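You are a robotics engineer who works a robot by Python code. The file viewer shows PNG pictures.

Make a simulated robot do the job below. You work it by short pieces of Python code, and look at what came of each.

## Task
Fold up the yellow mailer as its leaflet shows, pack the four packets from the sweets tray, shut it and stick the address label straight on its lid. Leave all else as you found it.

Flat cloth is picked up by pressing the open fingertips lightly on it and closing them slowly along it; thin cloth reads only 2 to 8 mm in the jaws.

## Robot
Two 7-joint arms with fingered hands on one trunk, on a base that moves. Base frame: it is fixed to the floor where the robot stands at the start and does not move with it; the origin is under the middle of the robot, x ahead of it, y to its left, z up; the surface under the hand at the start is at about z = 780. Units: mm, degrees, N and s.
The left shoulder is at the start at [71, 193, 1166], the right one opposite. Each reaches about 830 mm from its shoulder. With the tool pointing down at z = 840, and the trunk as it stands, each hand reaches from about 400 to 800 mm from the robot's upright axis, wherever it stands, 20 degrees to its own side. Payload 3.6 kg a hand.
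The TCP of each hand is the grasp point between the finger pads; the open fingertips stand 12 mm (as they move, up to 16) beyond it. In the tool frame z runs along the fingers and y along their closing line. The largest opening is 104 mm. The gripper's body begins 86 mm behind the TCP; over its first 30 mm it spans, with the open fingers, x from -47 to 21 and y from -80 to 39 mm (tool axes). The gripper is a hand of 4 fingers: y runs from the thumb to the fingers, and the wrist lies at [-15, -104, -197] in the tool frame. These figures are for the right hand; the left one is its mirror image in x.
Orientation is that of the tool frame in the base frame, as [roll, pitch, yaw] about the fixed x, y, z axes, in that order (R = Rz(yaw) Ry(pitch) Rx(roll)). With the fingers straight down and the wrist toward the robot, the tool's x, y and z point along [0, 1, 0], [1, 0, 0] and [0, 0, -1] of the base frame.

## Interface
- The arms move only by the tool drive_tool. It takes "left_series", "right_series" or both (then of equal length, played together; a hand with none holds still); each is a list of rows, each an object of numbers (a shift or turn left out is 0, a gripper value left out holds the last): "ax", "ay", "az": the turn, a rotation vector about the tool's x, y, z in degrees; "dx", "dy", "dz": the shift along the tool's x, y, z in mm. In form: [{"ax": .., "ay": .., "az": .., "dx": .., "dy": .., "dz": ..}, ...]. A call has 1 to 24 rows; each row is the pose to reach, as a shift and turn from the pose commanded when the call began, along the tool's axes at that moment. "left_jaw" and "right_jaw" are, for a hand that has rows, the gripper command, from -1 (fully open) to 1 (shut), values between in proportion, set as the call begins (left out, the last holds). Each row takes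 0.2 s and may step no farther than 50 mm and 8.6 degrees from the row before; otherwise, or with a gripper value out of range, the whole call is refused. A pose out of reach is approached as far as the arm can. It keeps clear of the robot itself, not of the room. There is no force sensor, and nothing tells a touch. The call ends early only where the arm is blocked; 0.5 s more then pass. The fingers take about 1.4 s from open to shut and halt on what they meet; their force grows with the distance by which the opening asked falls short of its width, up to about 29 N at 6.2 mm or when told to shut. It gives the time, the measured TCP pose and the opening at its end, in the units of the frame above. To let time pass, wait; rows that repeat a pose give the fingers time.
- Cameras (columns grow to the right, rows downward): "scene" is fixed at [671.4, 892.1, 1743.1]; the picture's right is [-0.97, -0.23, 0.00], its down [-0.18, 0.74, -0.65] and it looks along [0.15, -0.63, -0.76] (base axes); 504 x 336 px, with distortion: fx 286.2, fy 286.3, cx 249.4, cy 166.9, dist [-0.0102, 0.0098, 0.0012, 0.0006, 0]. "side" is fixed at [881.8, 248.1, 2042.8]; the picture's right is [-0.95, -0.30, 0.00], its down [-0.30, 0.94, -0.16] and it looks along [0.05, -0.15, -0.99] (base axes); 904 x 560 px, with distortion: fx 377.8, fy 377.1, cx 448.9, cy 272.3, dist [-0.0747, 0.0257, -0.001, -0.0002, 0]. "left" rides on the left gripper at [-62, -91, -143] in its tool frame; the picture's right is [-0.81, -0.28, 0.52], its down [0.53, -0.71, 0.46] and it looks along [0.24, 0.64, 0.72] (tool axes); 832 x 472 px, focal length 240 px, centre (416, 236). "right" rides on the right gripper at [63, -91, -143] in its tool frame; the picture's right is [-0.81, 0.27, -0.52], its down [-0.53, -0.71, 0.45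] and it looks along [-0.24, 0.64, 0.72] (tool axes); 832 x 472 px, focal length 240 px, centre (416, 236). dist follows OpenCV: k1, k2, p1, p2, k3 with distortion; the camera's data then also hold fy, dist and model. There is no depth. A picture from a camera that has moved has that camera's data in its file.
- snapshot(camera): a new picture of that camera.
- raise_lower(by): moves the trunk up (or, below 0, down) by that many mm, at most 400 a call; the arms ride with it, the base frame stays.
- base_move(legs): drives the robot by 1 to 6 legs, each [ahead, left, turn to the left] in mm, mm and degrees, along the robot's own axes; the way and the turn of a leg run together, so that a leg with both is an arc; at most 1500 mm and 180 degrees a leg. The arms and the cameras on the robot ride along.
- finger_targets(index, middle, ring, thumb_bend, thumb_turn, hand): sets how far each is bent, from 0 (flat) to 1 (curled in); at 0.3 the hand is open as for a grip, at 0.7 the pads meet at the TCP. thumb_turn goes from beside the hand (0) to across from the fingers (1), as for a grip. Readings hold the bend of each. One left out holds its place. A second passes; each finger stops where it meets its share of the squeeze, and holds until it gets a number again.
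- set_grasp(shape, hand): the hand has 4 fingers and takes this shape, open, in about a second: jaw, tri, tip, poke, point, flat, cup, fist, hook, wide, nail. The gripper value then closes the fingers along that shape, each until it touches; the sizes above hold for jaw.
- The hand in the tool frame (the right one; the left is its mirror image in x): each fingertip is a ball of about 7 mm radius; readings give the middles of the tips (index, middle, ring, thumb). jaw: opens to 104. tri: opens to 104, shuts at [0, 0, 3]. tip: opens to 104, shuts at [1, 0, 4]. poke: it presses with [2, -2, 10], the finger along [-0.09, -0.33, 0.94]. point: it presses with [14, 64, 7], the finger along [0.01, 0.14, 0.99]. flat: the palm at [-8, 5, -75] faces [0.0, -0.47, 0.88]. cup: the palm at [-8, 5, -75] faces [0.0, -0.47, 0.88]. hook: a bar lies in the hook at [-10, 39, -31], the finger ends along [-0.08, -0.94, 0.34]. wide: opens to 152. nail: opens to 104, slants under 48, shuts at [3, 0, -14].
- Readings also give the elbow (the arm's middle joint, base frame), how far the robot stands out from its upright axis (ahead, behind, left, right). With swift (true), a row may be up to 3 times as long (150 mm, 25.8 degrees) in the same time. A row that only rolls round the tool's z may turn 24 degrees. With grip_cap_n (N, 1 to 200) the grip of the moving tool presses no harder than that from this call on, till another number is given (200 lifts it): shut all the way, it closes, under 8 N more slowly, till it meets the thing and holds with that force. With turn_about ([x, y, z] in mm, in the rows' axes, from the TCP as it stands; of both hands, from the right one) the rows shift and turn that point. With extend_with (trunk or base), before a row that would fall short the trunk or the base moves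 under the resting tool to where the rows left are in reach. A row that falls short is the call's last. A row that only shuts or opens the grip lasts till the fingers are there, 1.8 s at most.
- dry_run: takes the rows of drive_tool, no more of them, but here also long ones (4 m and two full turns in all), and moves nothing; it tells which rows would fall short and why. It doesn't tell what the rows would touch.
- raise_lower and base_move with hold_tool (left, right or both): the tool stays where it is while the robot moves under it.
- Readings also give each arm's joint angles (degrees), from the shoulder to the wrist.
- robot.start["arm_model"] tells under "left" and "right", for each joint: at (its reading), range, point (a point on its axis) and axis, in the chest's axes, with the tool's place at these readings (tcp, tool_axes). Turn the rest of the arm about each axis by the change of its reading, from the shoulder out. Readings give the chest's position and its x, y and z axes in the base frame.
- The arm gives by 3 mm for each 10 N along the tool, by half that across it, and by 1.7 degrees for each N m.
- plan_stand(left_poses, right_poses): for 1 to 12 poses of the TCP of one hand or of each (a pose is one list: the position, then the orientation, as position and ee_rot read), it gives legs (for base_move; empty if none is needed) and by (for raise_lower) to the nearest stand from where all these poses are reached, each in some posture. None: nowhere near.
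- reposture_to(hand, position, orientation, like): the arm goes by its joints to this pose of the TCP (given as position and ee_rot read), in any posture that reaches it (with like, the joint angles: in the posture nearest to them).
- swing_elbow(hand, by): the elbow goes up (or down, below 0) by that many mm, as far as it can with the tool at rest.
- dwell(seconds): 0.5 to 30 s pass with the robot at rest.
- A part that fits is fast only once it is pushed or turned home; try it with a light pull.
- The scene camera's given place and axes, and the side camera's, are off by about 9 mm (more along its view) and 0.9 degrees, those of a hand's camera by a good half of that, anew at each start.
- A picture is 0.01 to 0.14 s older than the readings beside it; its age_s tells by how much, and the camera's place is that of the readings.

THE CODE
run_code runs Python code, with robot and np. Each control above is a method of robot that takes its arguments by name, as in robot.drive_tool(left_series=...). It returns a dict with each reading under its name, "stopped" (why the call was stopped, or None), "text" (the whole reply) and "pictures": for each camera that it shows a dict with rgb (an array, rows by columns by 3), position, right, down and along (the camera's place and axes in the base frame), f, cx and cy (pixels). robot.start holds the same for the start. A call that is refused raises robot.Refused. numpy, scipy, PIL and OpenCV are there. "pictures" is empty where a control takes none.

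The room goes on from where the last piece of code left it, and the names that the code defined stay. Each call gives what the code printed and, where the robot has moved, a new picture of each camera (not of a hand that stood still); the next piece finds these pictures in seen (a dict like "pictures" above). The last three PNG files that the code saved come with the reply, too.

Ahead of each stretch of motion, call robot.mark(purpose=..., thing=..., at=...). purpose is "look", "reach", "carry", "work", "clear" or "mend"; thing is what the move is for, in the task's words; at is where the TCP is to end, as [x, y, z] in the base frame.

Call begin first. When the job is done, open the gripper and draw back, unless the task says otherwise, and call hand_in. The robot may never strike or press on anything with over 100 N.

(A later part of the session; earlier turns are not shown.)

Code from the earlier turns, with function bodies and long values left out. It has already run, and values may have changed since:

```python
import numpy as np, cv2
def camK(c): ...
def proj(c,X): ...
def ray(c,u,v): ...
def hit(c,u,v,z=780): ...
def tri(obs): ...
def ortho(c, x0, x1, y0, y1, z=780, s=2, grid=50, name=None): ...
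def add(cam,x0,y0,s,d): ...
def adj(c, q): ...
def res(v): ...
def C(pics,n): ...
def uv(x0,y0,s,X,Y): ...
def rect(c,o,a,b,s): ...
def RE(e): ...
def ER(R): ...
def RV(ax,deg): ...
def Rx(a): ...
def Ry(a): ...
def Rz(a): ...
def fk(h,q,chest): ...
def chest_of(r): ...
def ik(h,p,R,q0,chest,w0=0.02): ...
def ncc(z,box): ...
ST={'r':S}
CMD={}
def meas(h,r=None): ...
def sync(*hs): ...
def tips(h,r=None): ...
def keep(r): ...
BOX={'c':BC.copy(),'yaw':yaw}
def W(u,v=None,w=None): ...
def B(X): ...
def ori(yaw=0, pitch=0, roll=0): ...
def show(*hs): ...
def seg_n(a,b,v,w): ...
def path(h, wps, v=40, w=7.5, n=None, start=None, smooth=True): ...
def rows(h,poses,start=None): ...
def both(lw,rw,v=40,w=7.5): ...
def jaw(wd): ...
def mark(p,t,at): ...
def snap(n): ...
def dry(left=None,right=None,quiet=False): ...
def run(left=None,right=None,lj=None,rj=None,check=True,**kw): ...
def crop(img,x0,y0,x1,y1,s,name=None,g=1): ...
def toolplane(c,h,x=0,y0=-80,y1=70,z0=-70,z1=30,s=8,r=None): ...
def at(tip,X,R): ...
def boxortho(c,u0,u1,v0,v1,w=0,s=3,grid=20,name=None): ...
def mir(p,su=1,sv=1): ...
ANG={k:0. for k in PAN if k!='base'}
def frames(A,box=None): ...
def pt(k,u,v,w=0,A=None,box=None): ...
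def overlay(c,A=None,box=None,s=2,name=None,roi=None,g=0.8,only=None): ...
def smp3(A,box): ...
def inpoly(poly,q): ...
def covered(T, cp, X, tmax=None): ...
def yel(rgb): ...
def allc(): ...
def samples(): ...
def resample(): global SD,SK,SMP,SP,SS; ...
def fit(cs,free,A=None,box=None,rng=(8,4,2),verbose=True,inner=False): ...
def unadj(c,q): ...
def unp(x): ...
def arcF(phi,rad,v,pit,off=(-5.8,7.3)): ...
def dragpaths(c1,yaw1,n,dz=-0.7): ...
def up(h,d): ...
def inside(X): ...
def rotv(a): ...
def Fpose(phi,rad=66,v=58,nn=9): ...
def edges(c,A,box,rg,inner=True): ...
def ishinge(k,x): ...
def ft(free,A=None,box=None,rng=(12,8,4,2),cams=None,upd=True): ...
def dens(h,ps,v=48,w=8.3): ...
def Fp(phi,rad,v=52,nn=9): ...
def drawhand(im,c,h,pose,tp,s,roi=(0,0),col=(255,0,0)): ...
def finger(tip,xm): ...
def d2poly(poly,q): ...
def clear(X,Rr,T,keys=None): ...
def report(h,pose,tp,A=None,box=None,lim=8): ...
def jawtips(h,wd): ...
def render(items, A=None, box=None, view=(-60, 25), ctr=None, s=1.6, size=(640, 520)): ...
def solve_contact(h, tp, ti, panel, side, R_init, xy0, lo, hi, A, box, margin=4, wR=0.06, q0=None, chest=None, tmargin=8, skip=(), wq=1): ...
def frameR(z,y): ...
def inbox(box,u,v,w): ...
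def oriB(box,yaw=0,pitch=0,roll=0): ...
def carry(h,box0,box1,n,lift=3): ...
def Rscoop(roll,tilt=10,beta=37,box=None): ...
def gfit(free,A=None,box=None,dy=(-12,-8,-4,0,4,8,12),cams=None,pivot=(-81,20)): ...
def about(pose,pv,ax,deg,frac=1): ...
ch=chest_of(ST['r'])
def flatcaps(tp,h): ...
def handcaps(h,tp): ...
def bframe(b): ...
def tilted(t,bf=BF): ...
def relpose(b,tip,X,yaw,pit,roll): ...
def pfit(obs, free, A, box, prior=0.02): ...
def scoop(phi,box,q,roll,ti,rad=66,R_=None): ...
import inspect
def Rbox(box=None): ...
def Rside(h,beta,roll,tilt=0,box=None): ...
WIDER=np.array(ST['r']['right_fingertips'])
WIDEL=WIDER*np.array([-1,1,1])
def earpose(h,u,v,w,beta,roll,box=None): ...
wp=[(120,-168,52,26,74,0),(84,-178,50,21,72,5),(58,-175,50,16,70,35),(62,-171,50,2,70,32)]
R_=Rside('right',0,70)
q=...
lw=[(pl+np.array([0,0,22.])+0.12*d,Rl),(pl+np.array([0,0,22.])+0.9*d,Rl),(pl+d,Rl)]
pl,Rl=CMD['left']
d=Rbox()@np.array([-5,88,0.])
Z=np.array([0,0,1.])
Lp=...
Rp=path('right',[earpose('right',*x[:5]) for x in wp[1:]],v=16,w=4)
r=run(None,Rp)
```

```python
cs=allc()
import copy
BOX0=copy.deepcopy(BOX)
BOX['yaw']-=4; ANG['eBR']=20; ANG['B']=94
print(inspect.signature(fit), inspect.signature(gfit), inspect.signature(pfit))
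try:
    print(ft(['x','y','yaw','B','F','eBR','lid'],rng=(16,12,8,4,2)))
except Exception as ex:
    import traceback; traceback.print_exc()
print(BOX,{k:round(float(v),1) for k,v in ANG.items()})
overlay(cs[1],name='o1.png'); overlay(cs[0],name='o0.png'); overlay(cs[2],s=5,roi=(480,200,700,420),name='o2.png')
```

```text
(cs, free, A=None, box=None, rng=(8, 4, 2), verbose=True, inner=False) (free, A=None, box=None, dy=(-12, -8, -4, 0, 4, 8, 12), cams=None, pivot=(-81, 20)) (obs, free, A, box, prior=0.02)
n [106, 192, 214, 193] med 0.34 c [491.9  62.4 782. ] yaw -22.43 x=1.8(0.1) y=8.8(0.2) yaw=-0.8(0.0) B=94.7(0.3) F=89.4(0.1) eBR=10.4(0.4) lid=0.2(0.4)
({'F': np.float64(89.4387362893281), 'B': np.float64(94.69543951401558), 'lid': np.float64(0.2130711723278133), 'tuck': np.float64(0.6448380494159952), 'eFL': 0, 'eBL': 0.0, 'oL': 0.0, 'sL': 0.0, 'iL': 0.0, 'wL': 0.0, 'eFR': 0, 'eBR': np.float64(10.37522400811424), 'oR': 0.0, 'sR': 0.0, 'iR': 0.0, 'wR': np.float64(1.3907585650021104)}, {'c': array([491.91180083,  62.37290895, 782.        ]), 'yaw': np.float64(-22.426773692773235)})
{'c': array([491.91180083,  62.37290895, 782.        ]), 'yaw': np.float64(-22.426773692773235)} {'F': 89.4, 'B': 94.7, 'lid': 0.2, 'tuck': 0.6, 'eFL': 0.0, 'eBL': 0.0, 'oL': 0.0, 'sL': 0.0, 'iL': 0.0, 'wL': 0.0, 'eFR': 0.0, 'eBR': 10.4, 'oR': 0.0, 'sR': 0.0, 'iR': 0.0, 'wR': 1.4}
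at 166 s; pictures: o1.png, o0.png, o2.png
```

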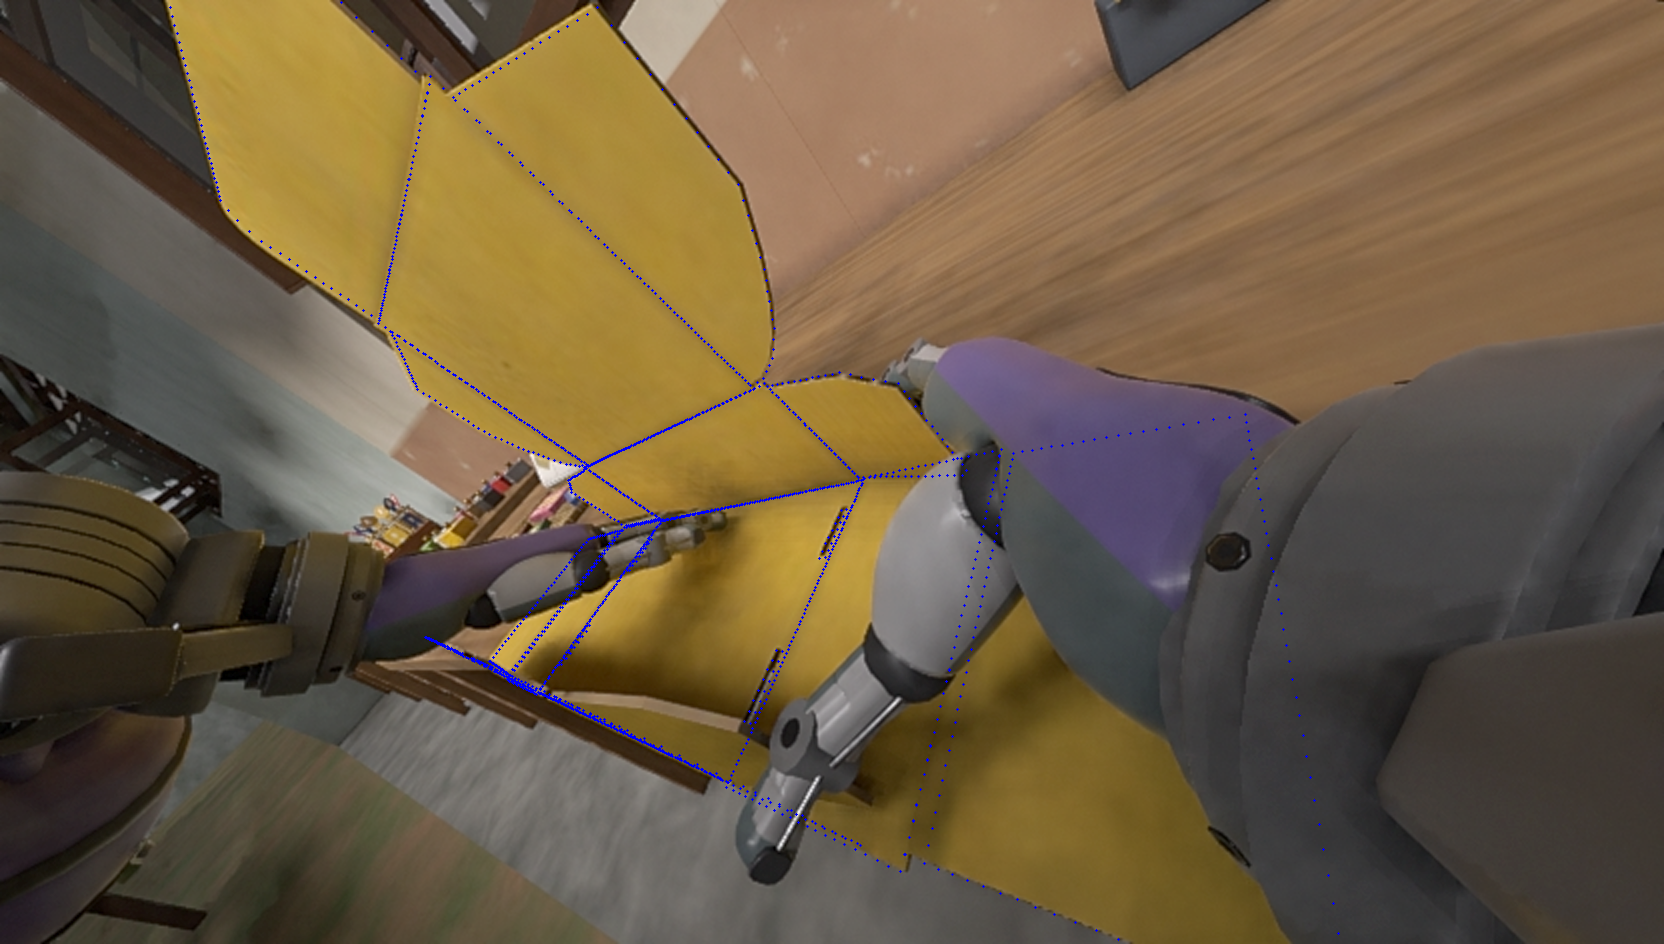

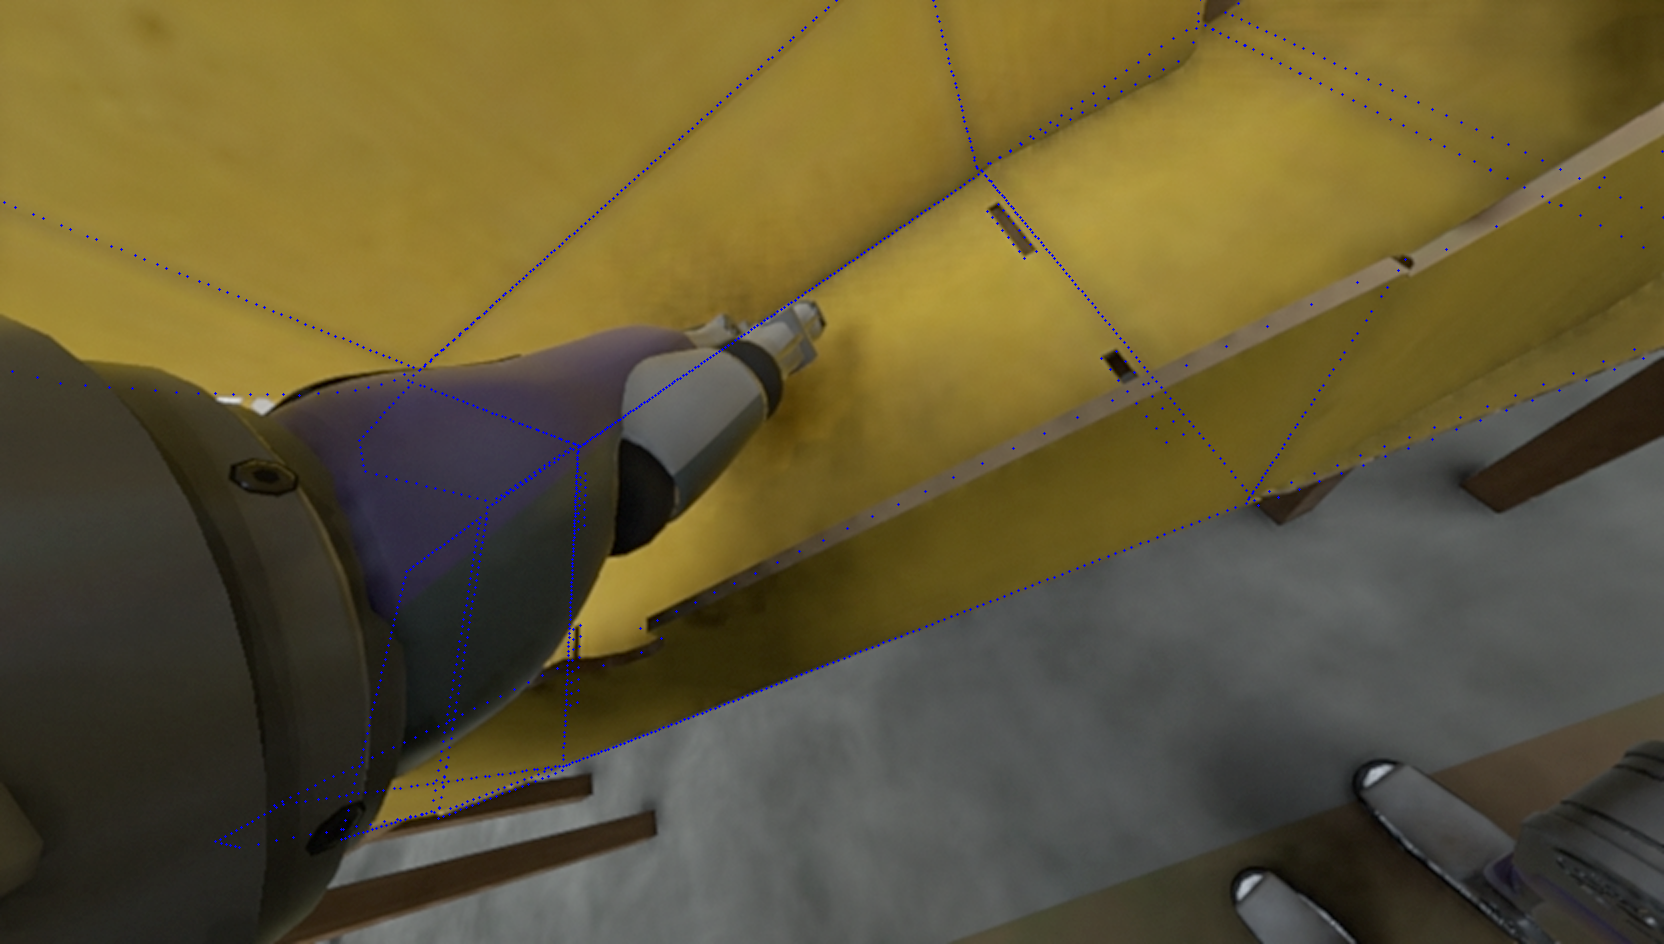

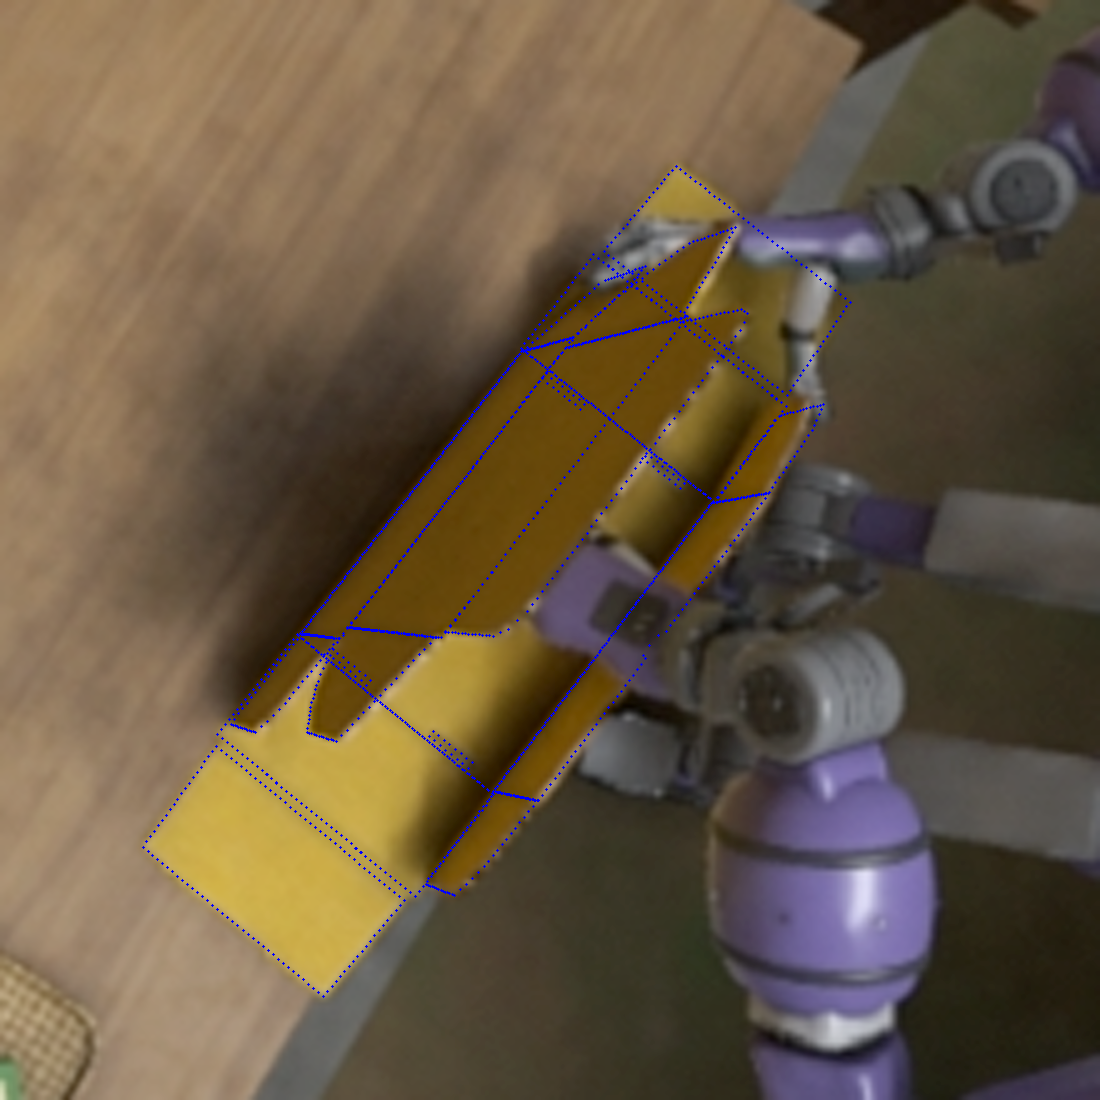

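```python
show()
pl,Rl=CMD['left']
Lend=(pl-1.0*Z, Rl@Rx(3.0))
tl=np.array(ST['r']['left_fingertips'])
print(np.round(B(pl+Rl@tl[1]),1),np.round(B(Lend[0]+Lend[1]@tl[1]),1),report('left',Lend,tl,lim=20))
R_=Rside('right',-1.5,70)
off=np.array([1.0,0,0])
w0=(W(-3,-164,44),Rside('right',-2,70)); w1=(W(0,-155,45),R_); w2=(W(0,-94,45),R_)
Rp=path('right',[w0,w1],n=7)
Rp+=path('right',[w2],n=7,start=w1)
Lp=path('left',[Lend],n=2); Lp+= [Lp[-1]]*(len(Rp)-2)
print([np.round(B(x[0])).tolist() for x in Rp])
```

```text
left tcp(box) [-45.   -6.1  -3.3] meas-cmd [1.3 1.5 3.4] dang [-0.2 -1.3  0.3] w 0.0 q [52.9, 38.6, -57.4, 127.7, 19.0, -84.3, 50.3]
   tips(tool) [[-11.7, 96.8, -26.1], [12.5, 109.0, -23.3], [33.9, 96.8, -22.8], [-40.4, 57.1, -46.6]] bend [0.0, 0.0, 0.0, 0.7, 0.0]
   tips(box) [[54.9, -7.0, 11.3], [64.0, 18.3, 7.2], [49.6, 38.3, 8.2], [21.2, -39.7, 36.2]]
right tcp(box) [  -6.1 -173.4   38.3] meas-cmd [-1.1  0.1 -1.7] dang [ 0.2 -0.   0. ] w 151.3 q [6.4, 55.7, -31.7, 124.5, 112.9, 11.9, -2.9]
   tips(tool) [[6.1, 80.3, -12.9], [-12.0, 83.1, -13.0], [-25.9, 83.8, -16.8], [-0.7, -84.0, -15.5]] bend [0.15, 0.16, 0.13, 0.0, 1.0]
   tips(box) [[74.8, -173.9, 48.4], [78.3, -179.7, 31.4], [80.0, -187.9, 19.6], [-87.8, -198.1, 42.9]]
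[63.  16.2  1.2] [63.3 16.3 -5.6] f0-base:-8 f1-base:-7 f2-base:-9 th-base:17 palm-F:17 th-F:12 f0-B:18 f1-B:10 f0-table:-6 f1-table:-11 f2-table:-10
[[-5.0, -173.0, 40.0], [-4.0, -171.0, 41.0], [-4.0, -169.0, 42.0], [-4.0, -167.0, 43.0], [-3.0, -165.0, 44.0], [-1.0, -159.0, 45.0], [0.0, -155.0, 45.0], [0.0, -150.0, 45.0], [0.0, -140.0, 45.0], [-0.0, -130.0, 45.0], [0.0, -119.0, 45.0], [-0.0, -109.0, 45.0], [-0.0, -99.0, 45.0], [-0.0, -94.0, 45.0]]
at 166 s; pictures: none, as the robot has not moved
```

```python
w0=(W(-8,-160,44),Rside('right',-2,70))
Rp=path('right',[w0],n=3); Lp=path('left',[Lend],n=3)
mark('work','right ears of the mailer',w2[0])
r=run(Lp,Rp); show()
th=B(meas('right')[0]+meas('right')[1]@np.array(ST['r']['right_fingertips'][3]))
assert th[1]>-182
w0b=(W(0,-160,45),R_)
Rp=path('right',[w0b],n=3); Rp+=path('right',[w1],n=4,start=w0b); Rp+=path('right',[(W(0,-100,45),R_)],n=7,start=w1)
r=run(None,Rp,None,1-2*52/152); show()
```

```text
left tcp(box) [-42.2  -7.6  -2.7] meas-cmd [ 4.1 -0.1  5. ] dang [-0.6 -3.   0.2] w 95.9 q [54.1, 37.7, -57.1, 126.8, 20.8, -85.8, 49.6]
   tips(tool) [[-11.9, 95.8, -24.9], [12.5, 109.0, -23.3], [33.9, 96.8, -22.8], [-40.4, 57.1, -46.6]] bend [0.0, 0.0, 0.0, 0.7, 0.0]
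   tips(box) [[56.9, -9.0, 8.6], [67.0, 16.6, 5.3], [52.7, 36.6, 6.6], [24.8, -41.3, 35.3]]
right tcp(box) [  -7.1 -162.3   43.6] meas-cmd [ 0.9 -2.3 -0.4] dang [ 0.1 -0.   0.4] w 151.9 q [9.4, 54.0, -39.9, 128.3, 121.7, 27.0, -13.7]
   tips(tool) [[5.9, 82.6, -15.5], [-12.0, 83.1, -13.0], [-25.9, 83.8, -16.8], [0.3, -84.1, -14.5]] bend [0.14, 0.16, 0.13, 0.0, 1.0]
   tips(box) [[75.1, -177.1, 54.4], [75.5, -180.9, 36.7], [75.9, -189.2, 24.9], [-91.6, -173.5, 48.9]]
left tcp(box) [-41.7  -5.3  -0.9] meas-cmd [4.5 2.3 6.8] dang [-0.4 -3.7  1.1] w 95.9 q [54.0, 37.6, -57.0, 127.0, 19.9, -86.3, 50.3]
   tips(tool) [[-11.9, 95.8, -24.9], [14.5, 105.4, -19.3], [31.7, 97.3, -22.9], [-40.4, 57.1, -46.6]] bend [0.0, 0.0, 0.01, 0.7, 0.0]
   tips(box) [[57.2, -5.2, 11.5], [62.7, 22.1, 5.0], [53.1, 38.2, 9.8], [25.3, -38.1, 37.6]]
right tcp(box) [   1.2 -104.5   45.6] meas-cmd [ 1.2 -4.5  0.6] dang [ 0.1 -0.1 -0.6] w 128.5 q [22.6, 46.0, -50.1, 125.7, 133.9, 33.1, -27.5]
   tips(tool) [[6.2, 63.1, -1.5], [-11.6, 62.1, 2.8], [-27.1, 64.1, -1.8], [0.3, -75.5, -8.9]] bend [0.29, 0.28, 0.28, 0.0, 1.0]
   tips(box) [[64.3, -106.1, 52.0], [63.3, -108.0, 33.8], [64.9, -117.7, 20.8], [-74.5, -110.0, 48.8]]
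at 171 s; pictures: scene, right, left, side
```

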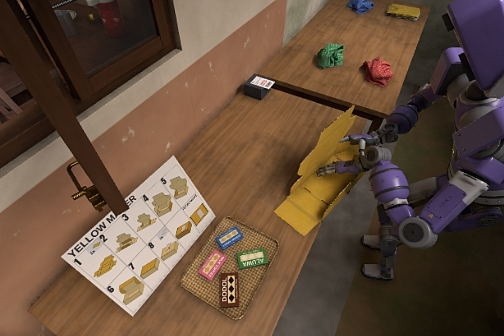

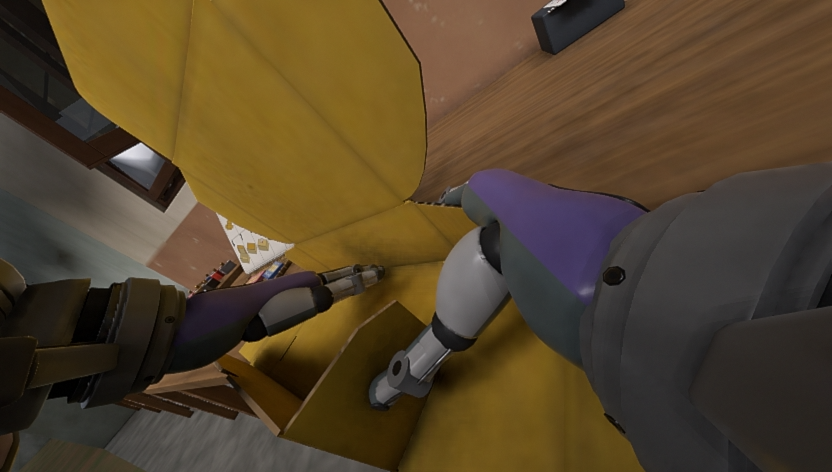

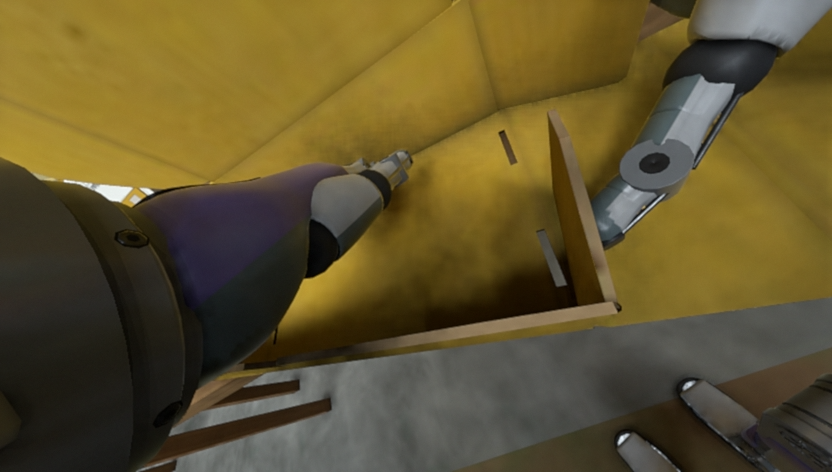

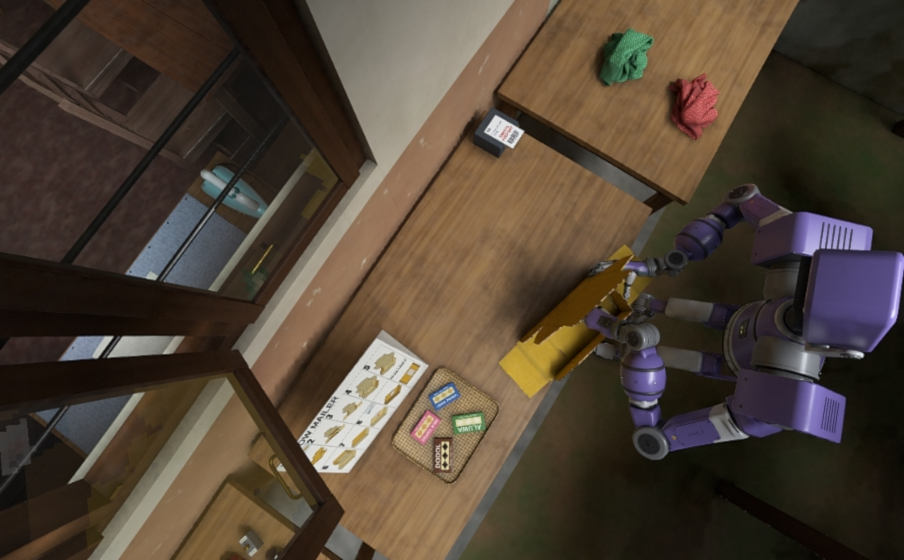

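```python
cs=allc()
BOX1=copy.deepcopy(BOX)
piv=W(62,18,0)
def swivel(box,piv,d):
    b_=copy.deepcopy(box); b_['c']=piv+Rz(d)@(box['c']-piv); b_['yaw']=box['yaw']+d; return b_
BOX.update(swivel(BOX,piv,-10)); ANG['eFR']=100; ANG['eBR']=30; ANG['B']=95
ft(['x','y','yaw'],rng=(20,14,8,4),cams=cs[2:])
ft(['x','y','yaw','B','F','eBR','eFR','lid'],rng=(24,16,12,8,4,2))
print(BOX,{k:round(float(v),1) for k,v in ANG.items()}); show()
overlay(cs[1],name='o1.png'); overlay(cs[0],name='o0.png'); overlay(cs[2],s=5,roi=(480,200,700,420),name='o2.png')
print(ST['r']['text'])
```

```text
n [204, 180] med 0.33 c [492.7  86.4 782. ] yaw -33.93 x=-1.4(0.4) y=13.0(0.5) yaw=-1.5(0.1)
n [64, 103, 212, 240] med 0.33 c [492.6  86.6 782. ] yaw -33.95 x=-0.1(0.2) y=0.2(0.2) yaw=-0.0(0.0) B=98.0(0.3) F=90.9(0.1) eBR=13.4(1.1) eFR=98.1(0.2) lid=1.3(0.4)
{'c': array([492.59879308,  86.59134674, 782.        ]), 'yaw': np.float64(-33.95275005770584)} {'F': 90.9, 'B': 98.0, 'lid': 1.3, 'tuck': 0.6, 'eFL': 0.0, 'eBL': 0.0, 'oL': 0.0, 'sL': 0.0, 'iL': 0.0, 'wL': 0.0, 'eFR': 98.1, 'eBR': 13.4, 'oR': 0.0, 'sR': 0.0, 'iR': 0.0, 'wR': 1.4}
left tcp(box) [-26.9 -34.   -0.9] meas-cmd [4.  3.1 6.8] dang [-0.4 -3.7  1.1] w 95.9 q [54.0, 37.6, -57.0, 127.0, 19.9, -86.3, 50.3]
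   tips(tool) [[-11.9, 95.8, -24.9], [14.5, 105.4, -19.3], [31.7, 97.3, -22.9], [-40.4, 57.1, -46.6]] bend [0.0, 0.0, 0.01, 0.7, 0.0]
   tips(box) [[70.0, -14.2, 11.5], [70.0, 13.7, 5.0], [57.3, 27.6, 9.8], [45.4, -52.8, 37.6]]
right tcp(box) [  35.1 -122.6   45.6] meas-cmd [ 2.1 -4.2  0.6] dang [ 0.1 -0.1 -0.6] w 128.5 q [22.6, 46.0, -50.1, 125.7, 133.9, 33.1, -27.5]
   tips(tool) [[6.2, 63.1, -1.5], [-11.6, 62.1, 2.8], [-27.1, 64.1, -1.8], [0.3, -75.5, -8.9]] bend [0.29, 0.28, 0.28, 0.0, 1.0]
   tips(box) [[97.2, -111.6, 52.0], [96.5, -113.7, 33.8], [100.1, -122.8, 20.8], [-38.1, -143.2, 48.8]]
time: 170.6
left_position: [451.3, 73.4, 781.1]
left_ee_rot: [-172.7, -0.6, 74.6]
left_gripper_width: 95.9
left_shape: flat
left_bend: [0.0, 0.0, 0.01, 0.7, 0.0]
left_fingertips: [[-11.9, 95.8, -24.9], [14.5, 105.4, -19.3], [31.7, 97.3, -22.9], [-40.4, 57.1, -46.6]]
left_joint angles: [54.0, 37.6, -57.0, 127.0, 19.9, -86.3, 50.3]
left_elbow: [255.3, 363.2, 941.3]
right_position: [453.2, -34.7, 827.6]
right_ee_rot: [179.8, -70.1, 65.7]
right_gripper_width: 128.5
right_shape: wide
right_bend: [0.29, 0.28, 0.28, 0.0, 1.0]
right_fingertips: [[6.2, 63.1, -1.5], [-11.6, 62.1, 2.8], [-27.1, 64.1, -1.8], [0.3, -75.5, -8.9]]
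right_joint angles: [22.6, 46.0, -50.1, 125.7, 133.9, 33.1, -27.5]
right_elbow: [125.7, -401.6, 934.2]
right joints allow a turn about the tool's z of: [30.0, -20.0]
trunk travel left (down, up): [-400.0, 136.0]
robot x, y, heading: [55.4, -3.1, -0.1]
stands out: [513.0, 260.0, 437.0, 477.0]
chest position: [108.3, -0.8, 1177.6]
chest axes: [[0.882, -0.0009, -0.4713], [0.0013, 1.0, 0.0004], [0.4713, -0.001, 0.882]]
at 172 s; pictures: o1.png, o0.png, o2.png
```

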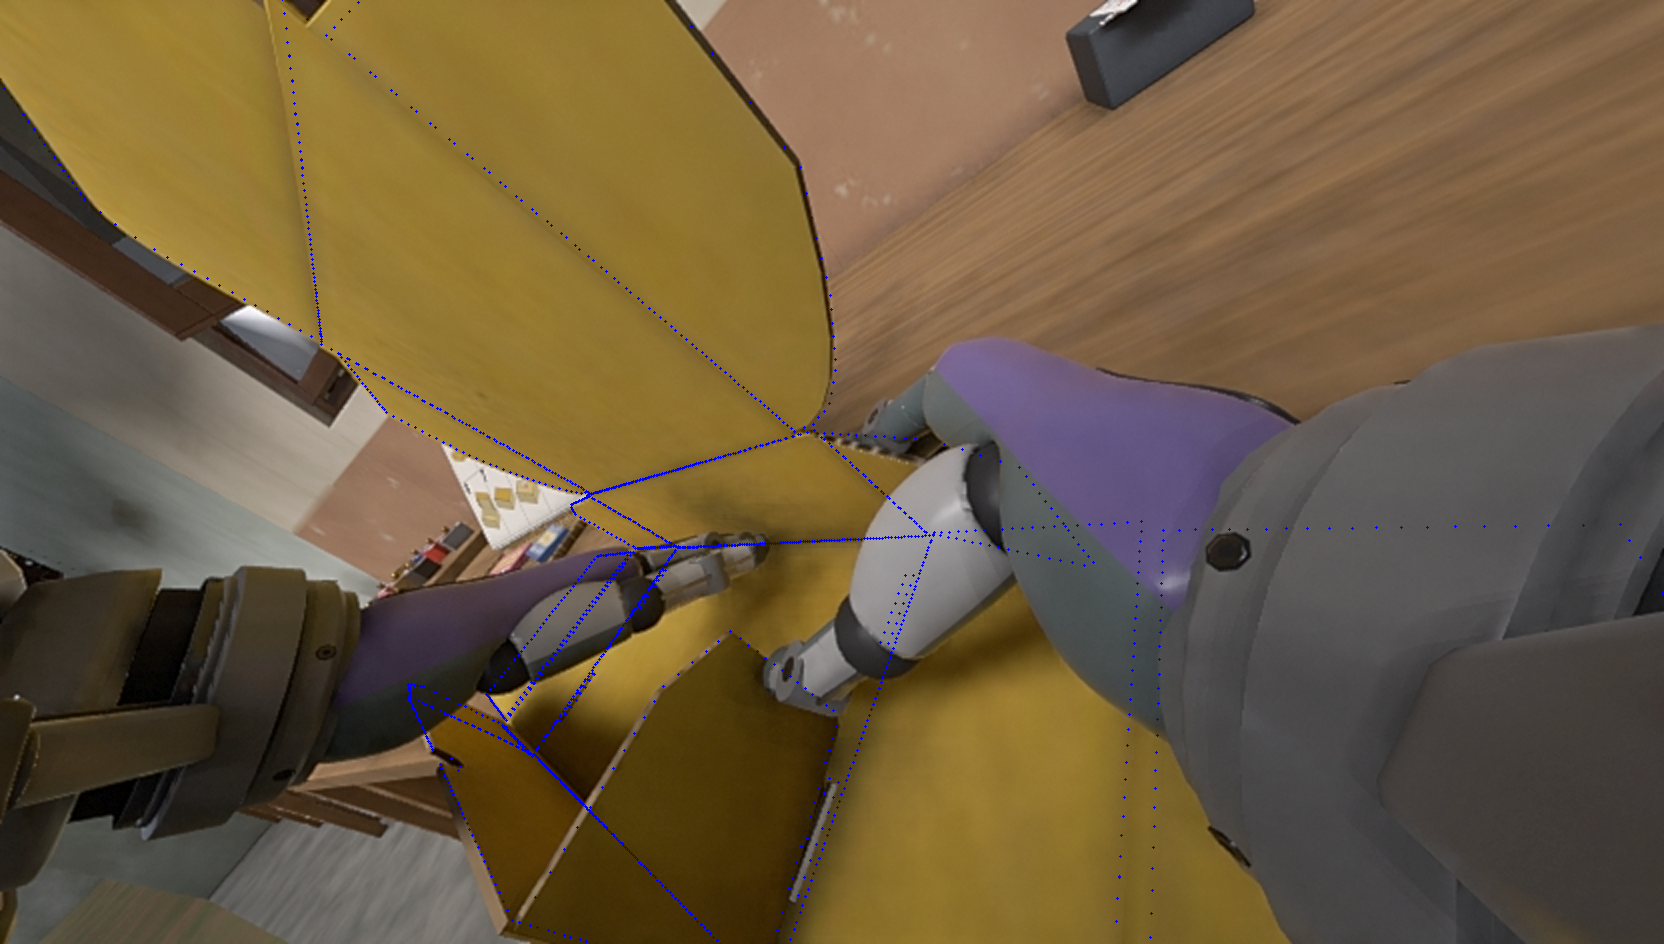

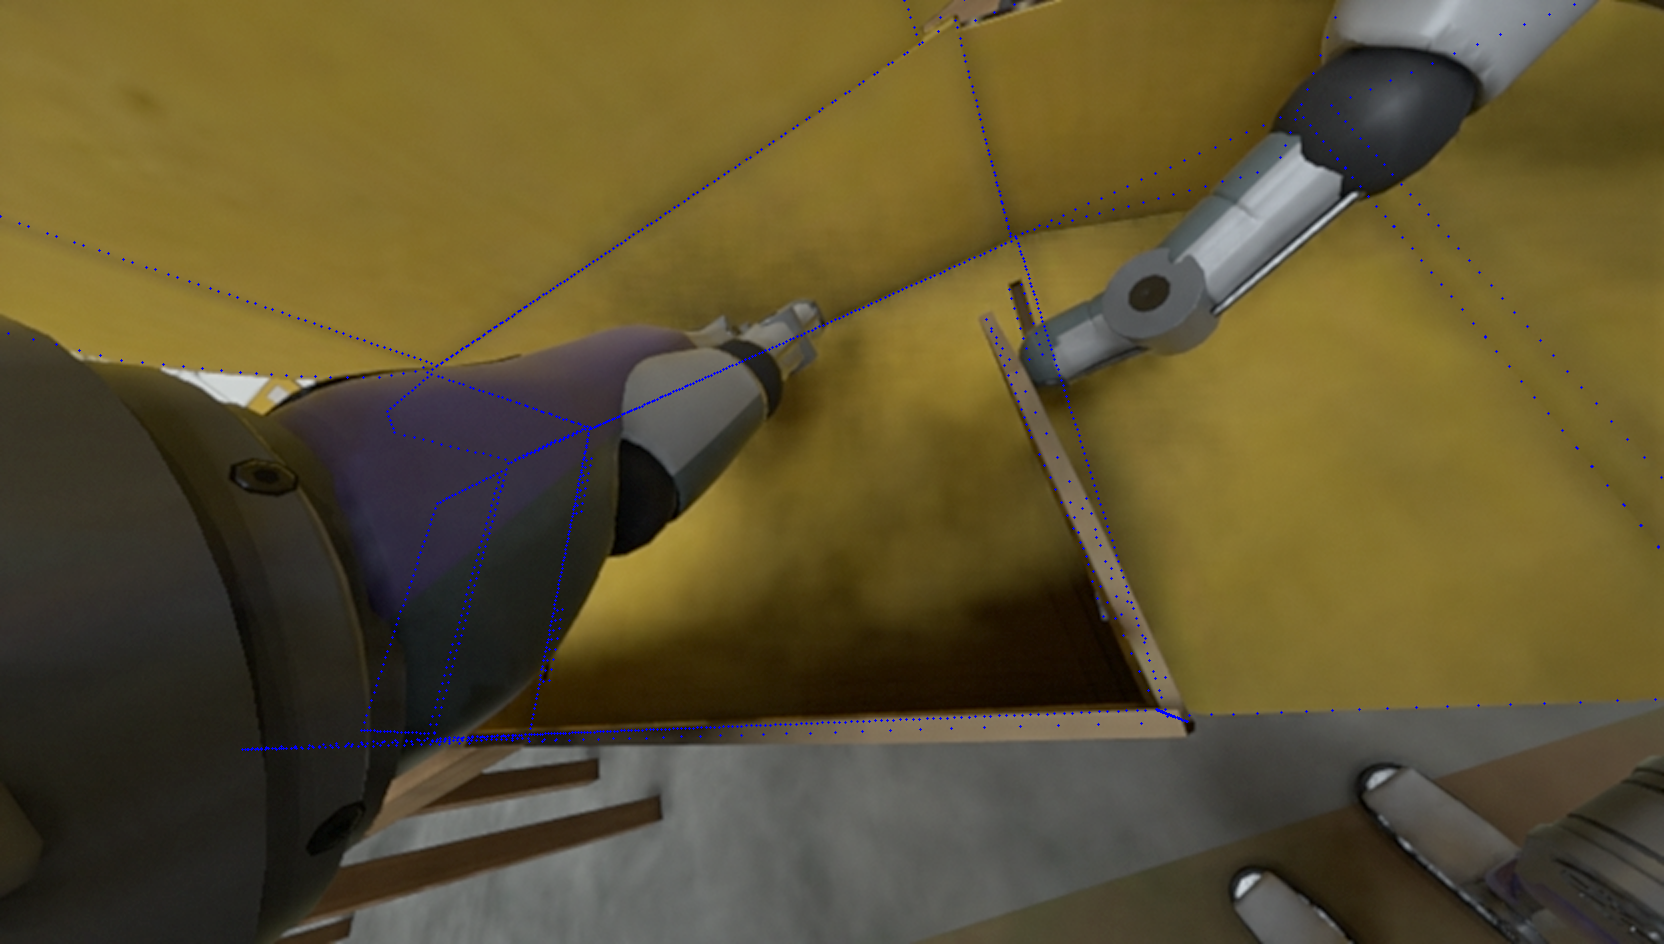

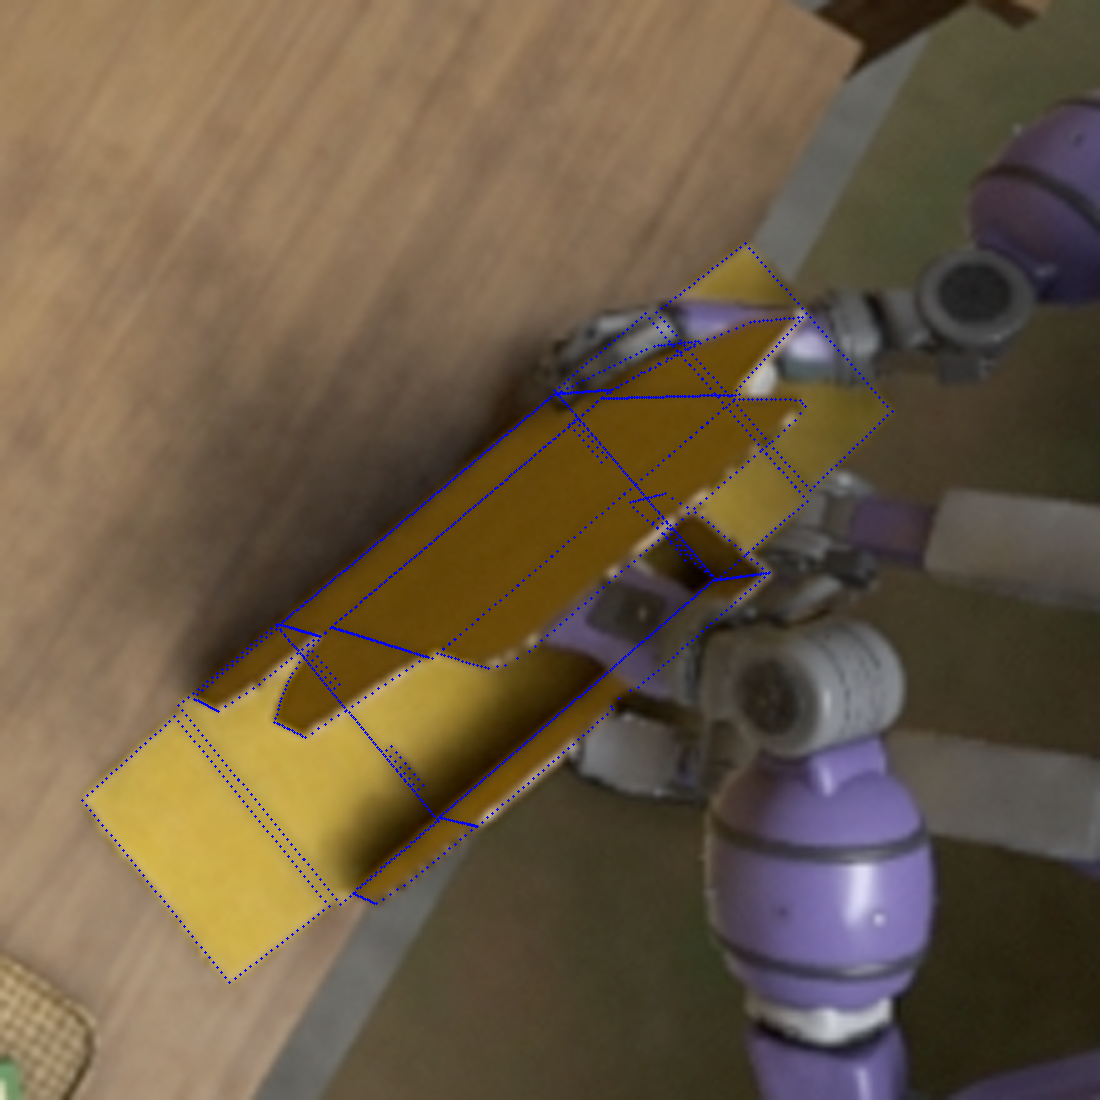

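```python
r=robot.snapshot(camera='right'); print(r['text'][:1500])
```

```text
taken
at 172 s; pictures: none, as the robot has not moved
```

```python
def sidepose(h,u,v,w,beta,roll,box=None):
    s=1 if h=='right' else -1
    return (inbox(box or BOX,u,v*s,w),Rside(h,beta,roll,0,box))
print(np.round(B(CMD['right'][0]),1), np.round(Rbox().T@CMD['right'][1],2))
T52=jawtips('right',52); T104=jawtips('right',104)
q=np.array(ST['r']['right_joint angles'])
for (u,v,w,be,ro,T,eb,ef) in [(44,-150,45,10,70,T104,8,80),(58,-196,44,10,70,T104,3,65),(62,-198,42,10,70,T52,3,65),(35,-196,42,8,70,T52,20,65),(14,-186,42,5,70,T52,38,65),(2,-168,42,2,70,T52,55,65),(0,-140,43,-1.5,70,T52,82,82),(0,-96,45,-1.5,70,T52,130,130)]:
    ps=sidepose('right',u,v,w,be,ro); A=dict(ANG);A['eBR']=eb;A['eFR']=ef;A['B']=91
    q,e1,e2=ik('right',ps[0],ps[1],q,ch)
    tb=np.array([B(ps[0]+ps[1]@t) for t in T])
    print(np.round(tb[[0,2,3]]).tolist(),'r',np.round(np.hypot(tb[:3,0]-81,tb[:3,1]+123)),report('right',ps,T,A,lim=12),np.round(q),round(e1,1),np.round(ps[0]+ps[1]@np.array([-15,-104,-197])))
    dry(None,[ps])
```

```text
[  32.9 -118.5   45. ] [[-0.06  0.98 -0.16]
 [ 0.34  0.17  0.93]
 [ 0.94 -0.   -0.34]]
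[[101.0, -134.0, 49.0], [105.0, -149.0, 19.0], [-15.0, -157.0, 44.0]] r [23. 27. 35.] f0-eBR:8 f1-eBR:9 palm-eBR:10 [ 18.  51. -46. 127. 130.  30. -22.] 0.0 [ 273. -194.  880.]
every row is in reach
right fingertips at the last pose, as now bent (base frame): [[489.0, -74.0, 830.0], [487.0, -81.0, 815.0], [497.0, -98.0, 802.0], [411.0, -43.0, 825.0]]
[[115.0, -180.0, 48.0], [119.0, -195.0, 18.0], [-1.0, -203.0, 43.0]] r [66. 72. 81.]  [  8.  57. -36. 127. 119.  24.  -8.] 0.0 [ 259. -240.  879.]
every row is in reach
right fingertips at the last pose, as now bent (base frame): [[475.0, -120.0, 829.0], [473.0, -127.0, 814.0], [483.0, -144.0, 801.0], [397.0, -89.0, 824.0]]
[[93.0, -187.0, 46.0], [97.0, -201.0, 16.0], [29.0, -201.0, 41.0]] r [65. 71. 80.] f0-eBR:8 f1-eBR:9 f2-table:10 [  8.  57. -35. 127. 118.  23.  -6.] 0.0 [ 261. -244.  877.]
every row is in reach
right fingertips at the last pose, as now bent (base frame): [[477.0, -124.0, 827.0], [475.0, -131.0, 812.0], [485.0, -148.0, 799.0], [399.0, -93.0, 822.0]]
[[67.0, -186.0, 46.0], [70.0, -201.0, 16.0], [2.0, -198.0, 41.0]] r [64. 70. 78.] f0-eBR:0 f1-eBR:3 f2-eBR:8 f2-oR:8 f2-sR:10 f2-iR:12 f2-table:10 [  5.  54. -38. 129. 117.  28. -10.] 0.0 [ 235. -221.  877.]
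every row is in reach
right fingertips at the last pose, as now bent (base frame): [[455.0, -109.0, 827.0], [453.0, -116.0, 812.0], [462.0, -133.0, 799.0], [378.0, -75.0, 822.0]]
[[46.0, -177.0, 46.0], [49.0, -192.0, 16.0], [-19.0, -186.0, 41.0]] r [64. 69. 77.] f0-eBR:-2 f1-eBR:2 f2-eBR:9 f2-oR:8 f2-table:10 [  4.  50. -41. 131. 117.  34. -16.] 0.0 [ 217. -192.  877.]
every row is in reach
right fingertips at the last pose, as now bent (base frame): [[443.0, -91.0, 827.0], [440.0, -98.0, 812.0], [449.0, -115.0, 799.0], [368.0, -54.0, 822.0]]
[[35.0, -161.0, 46.0], [36.0, -176.0, 16.0], [-31.0, -166.0, 41.0]] r [60. 64. 69.] th-eFR:9 f0-eBR:-3 f1-eBR:1 f2-eBR:10 f2-oR:8 f2-table:10 [  5.  44. -44. 131. 118.  38. -22.] 0.0 [ 212. -160.  877.]
every row is in reach
right fingertips at the last pose, as now bent (base frame): [[442.0, -71.0, 827.0], [439.0, -78.0, 812.0], [447.0, -96.0, 799.0], [369.0, -30.0, 822.0]]
[[33.0, -135.0, 47.0], [34.0, -150.0, 17.0], [-33.0, -136.0, 42.0]] r [49. 51. 55.] th-eFR:-3 f0-eBR:-3 f1-eBR:3 f2-eBR:12 f2-oR:9 f2-table:11 [  9.  36. -47. 129. 120.  43. -29.] 0.0 [ 219. -124.  878.]
every row is in reach
right fingertips at the last pose, as now bent (base frame): [[455.0, -49.0, 828.0], [451.0, -56.0, 813.0], [458.0, -75.0, 800.0], [384.0, -4.0, 823.0]]
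[[33.0, -91.0, 49.0], [34.0, -106.0, 19.0], [-33.0, -92.0, 44.0]] r [58. 55. 50.] f2-base:11 th-eFR:-2 f0-eBR:-3 f1-eBR:2 f2-eBR:9 [ 15.  29. -51. 126. 125.  45. -36.] 0.0 [244. -88. 880.]
every row is in reach
right fingertips at the last pose, as now bent (base frame): [[480.0, -13.0, 830.0], [476.0, -20.0, 815.0], [483.0, -38.0, 802.0], [409.0, 33.0, 825.0]]
at 172 s; pictures: scene, right, side
```

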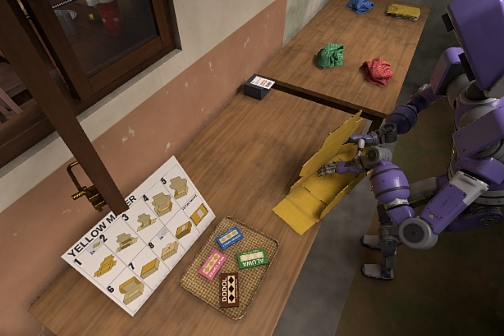

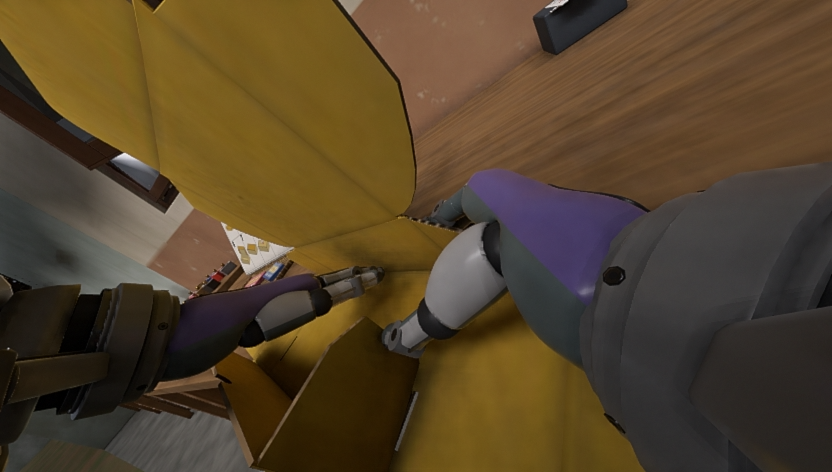

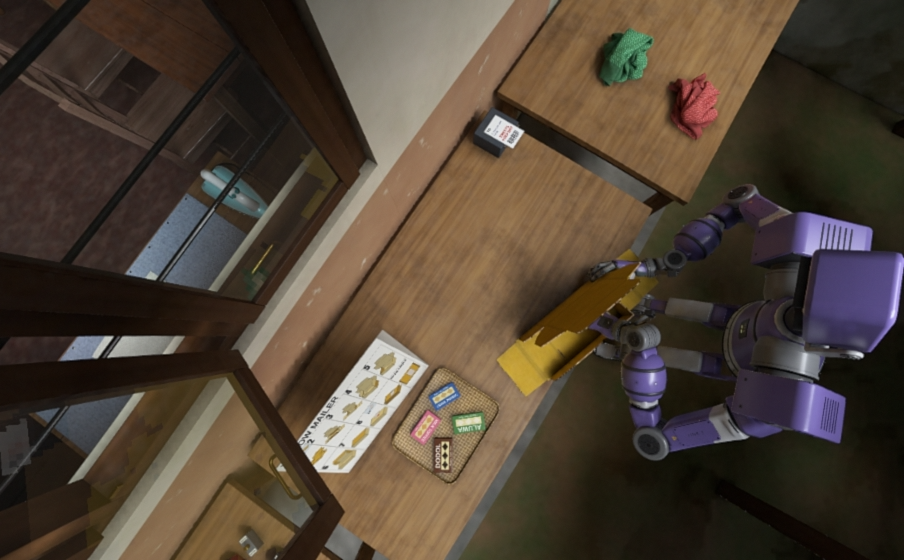

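```python
def wj(wd): return 1-2*wd/152
Rp=path('right',[sidepose('right',42,-140,45,10,70),sidepose('right',58,-196,44,10,70)],v=18)
mark('mend','right back ear of the mailer',Rp[-1][0])
r=run(None,Rp,None,wj(104))
cs=allc(); ANG['eBR']=5; ANG['eFR']=65; ANG['B']=91
ft(['x','y','yaw'],rng=(14,8,4),cams=cs[2:])
ft(['x','y','yaw','B','F','eBR','eFR','lid'],rng=(24,16,12,8,4,2)); show()
overlay(cs[1],name='o1.png'); overlay(cs[0],name='o0.png')
```

```text
n [251, 274] med 0.35 c [493.3  85.3 782. ] yaw -37.53 x=0.7(0.3) y=-1.3(0.4) yaw=-3.6(0.1)
n [75, 142, 242, 255] med 0.29 c [492.5  84.1 782. ] yaw -37.39 x=-0.8(0.2) y=-1.2(0.2) yaw=0.1(0.0) B=91.2(0.3) F=90.5(0.2) eBR=6.2(0.5) eFR=61.0(0.2) lid=0.2(0.4)
left tcp(box) [-27.  -36.6  -1.2] meas-cmd [3.  0.3 6.5] dang [-0.7 -3.5  0.1] w 95.9 q [53.9, 37.8, -57.1, 127.2, 20.2, -85.7, 49.8]
   tips(tool) [[-11.9, 95.8, -24.9], [10.3, 106.2, -20.6], [31.7, 97.3, -22.9], [-40.4, 57.1, -46.6]] bend [0.0, 0.0, 0.01, 0.7, 0.0]
   tips(box) [[69.0, -12.6, 11.1], [70.1, 11.6, 5.6], [54.5, 28.5, 9.1], [46.0, -52.1, 37.4]]
right tcp(box) [  69.  -190.4   41.9] meas-cmd [ 0.8 -0.3 -2.1] dang [ 0.1  0.1 -0.2] w 98.1 q [7.8, 56.6, -35.7, 126.7, 118.8, 23.8, -7.1]
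   tips(tool) [[5.8, 59.7, 2.8], [-11.5, 58.8, 4.0], [-27.7, 59.8, -0.1], [-0.5, -59.3, 0.9]] bend [0.3, 0.3, 0.3, 0.35, 0.97]
   tips(box) [[126.1, -172.2, 46.3], [126.3, -177.1, 29.6], [129.3, -186.0, 15.7], [11.1, -203.4, 41.3]]
at 174 s; pictures: scene, right, side, o1.png, o0.png
```

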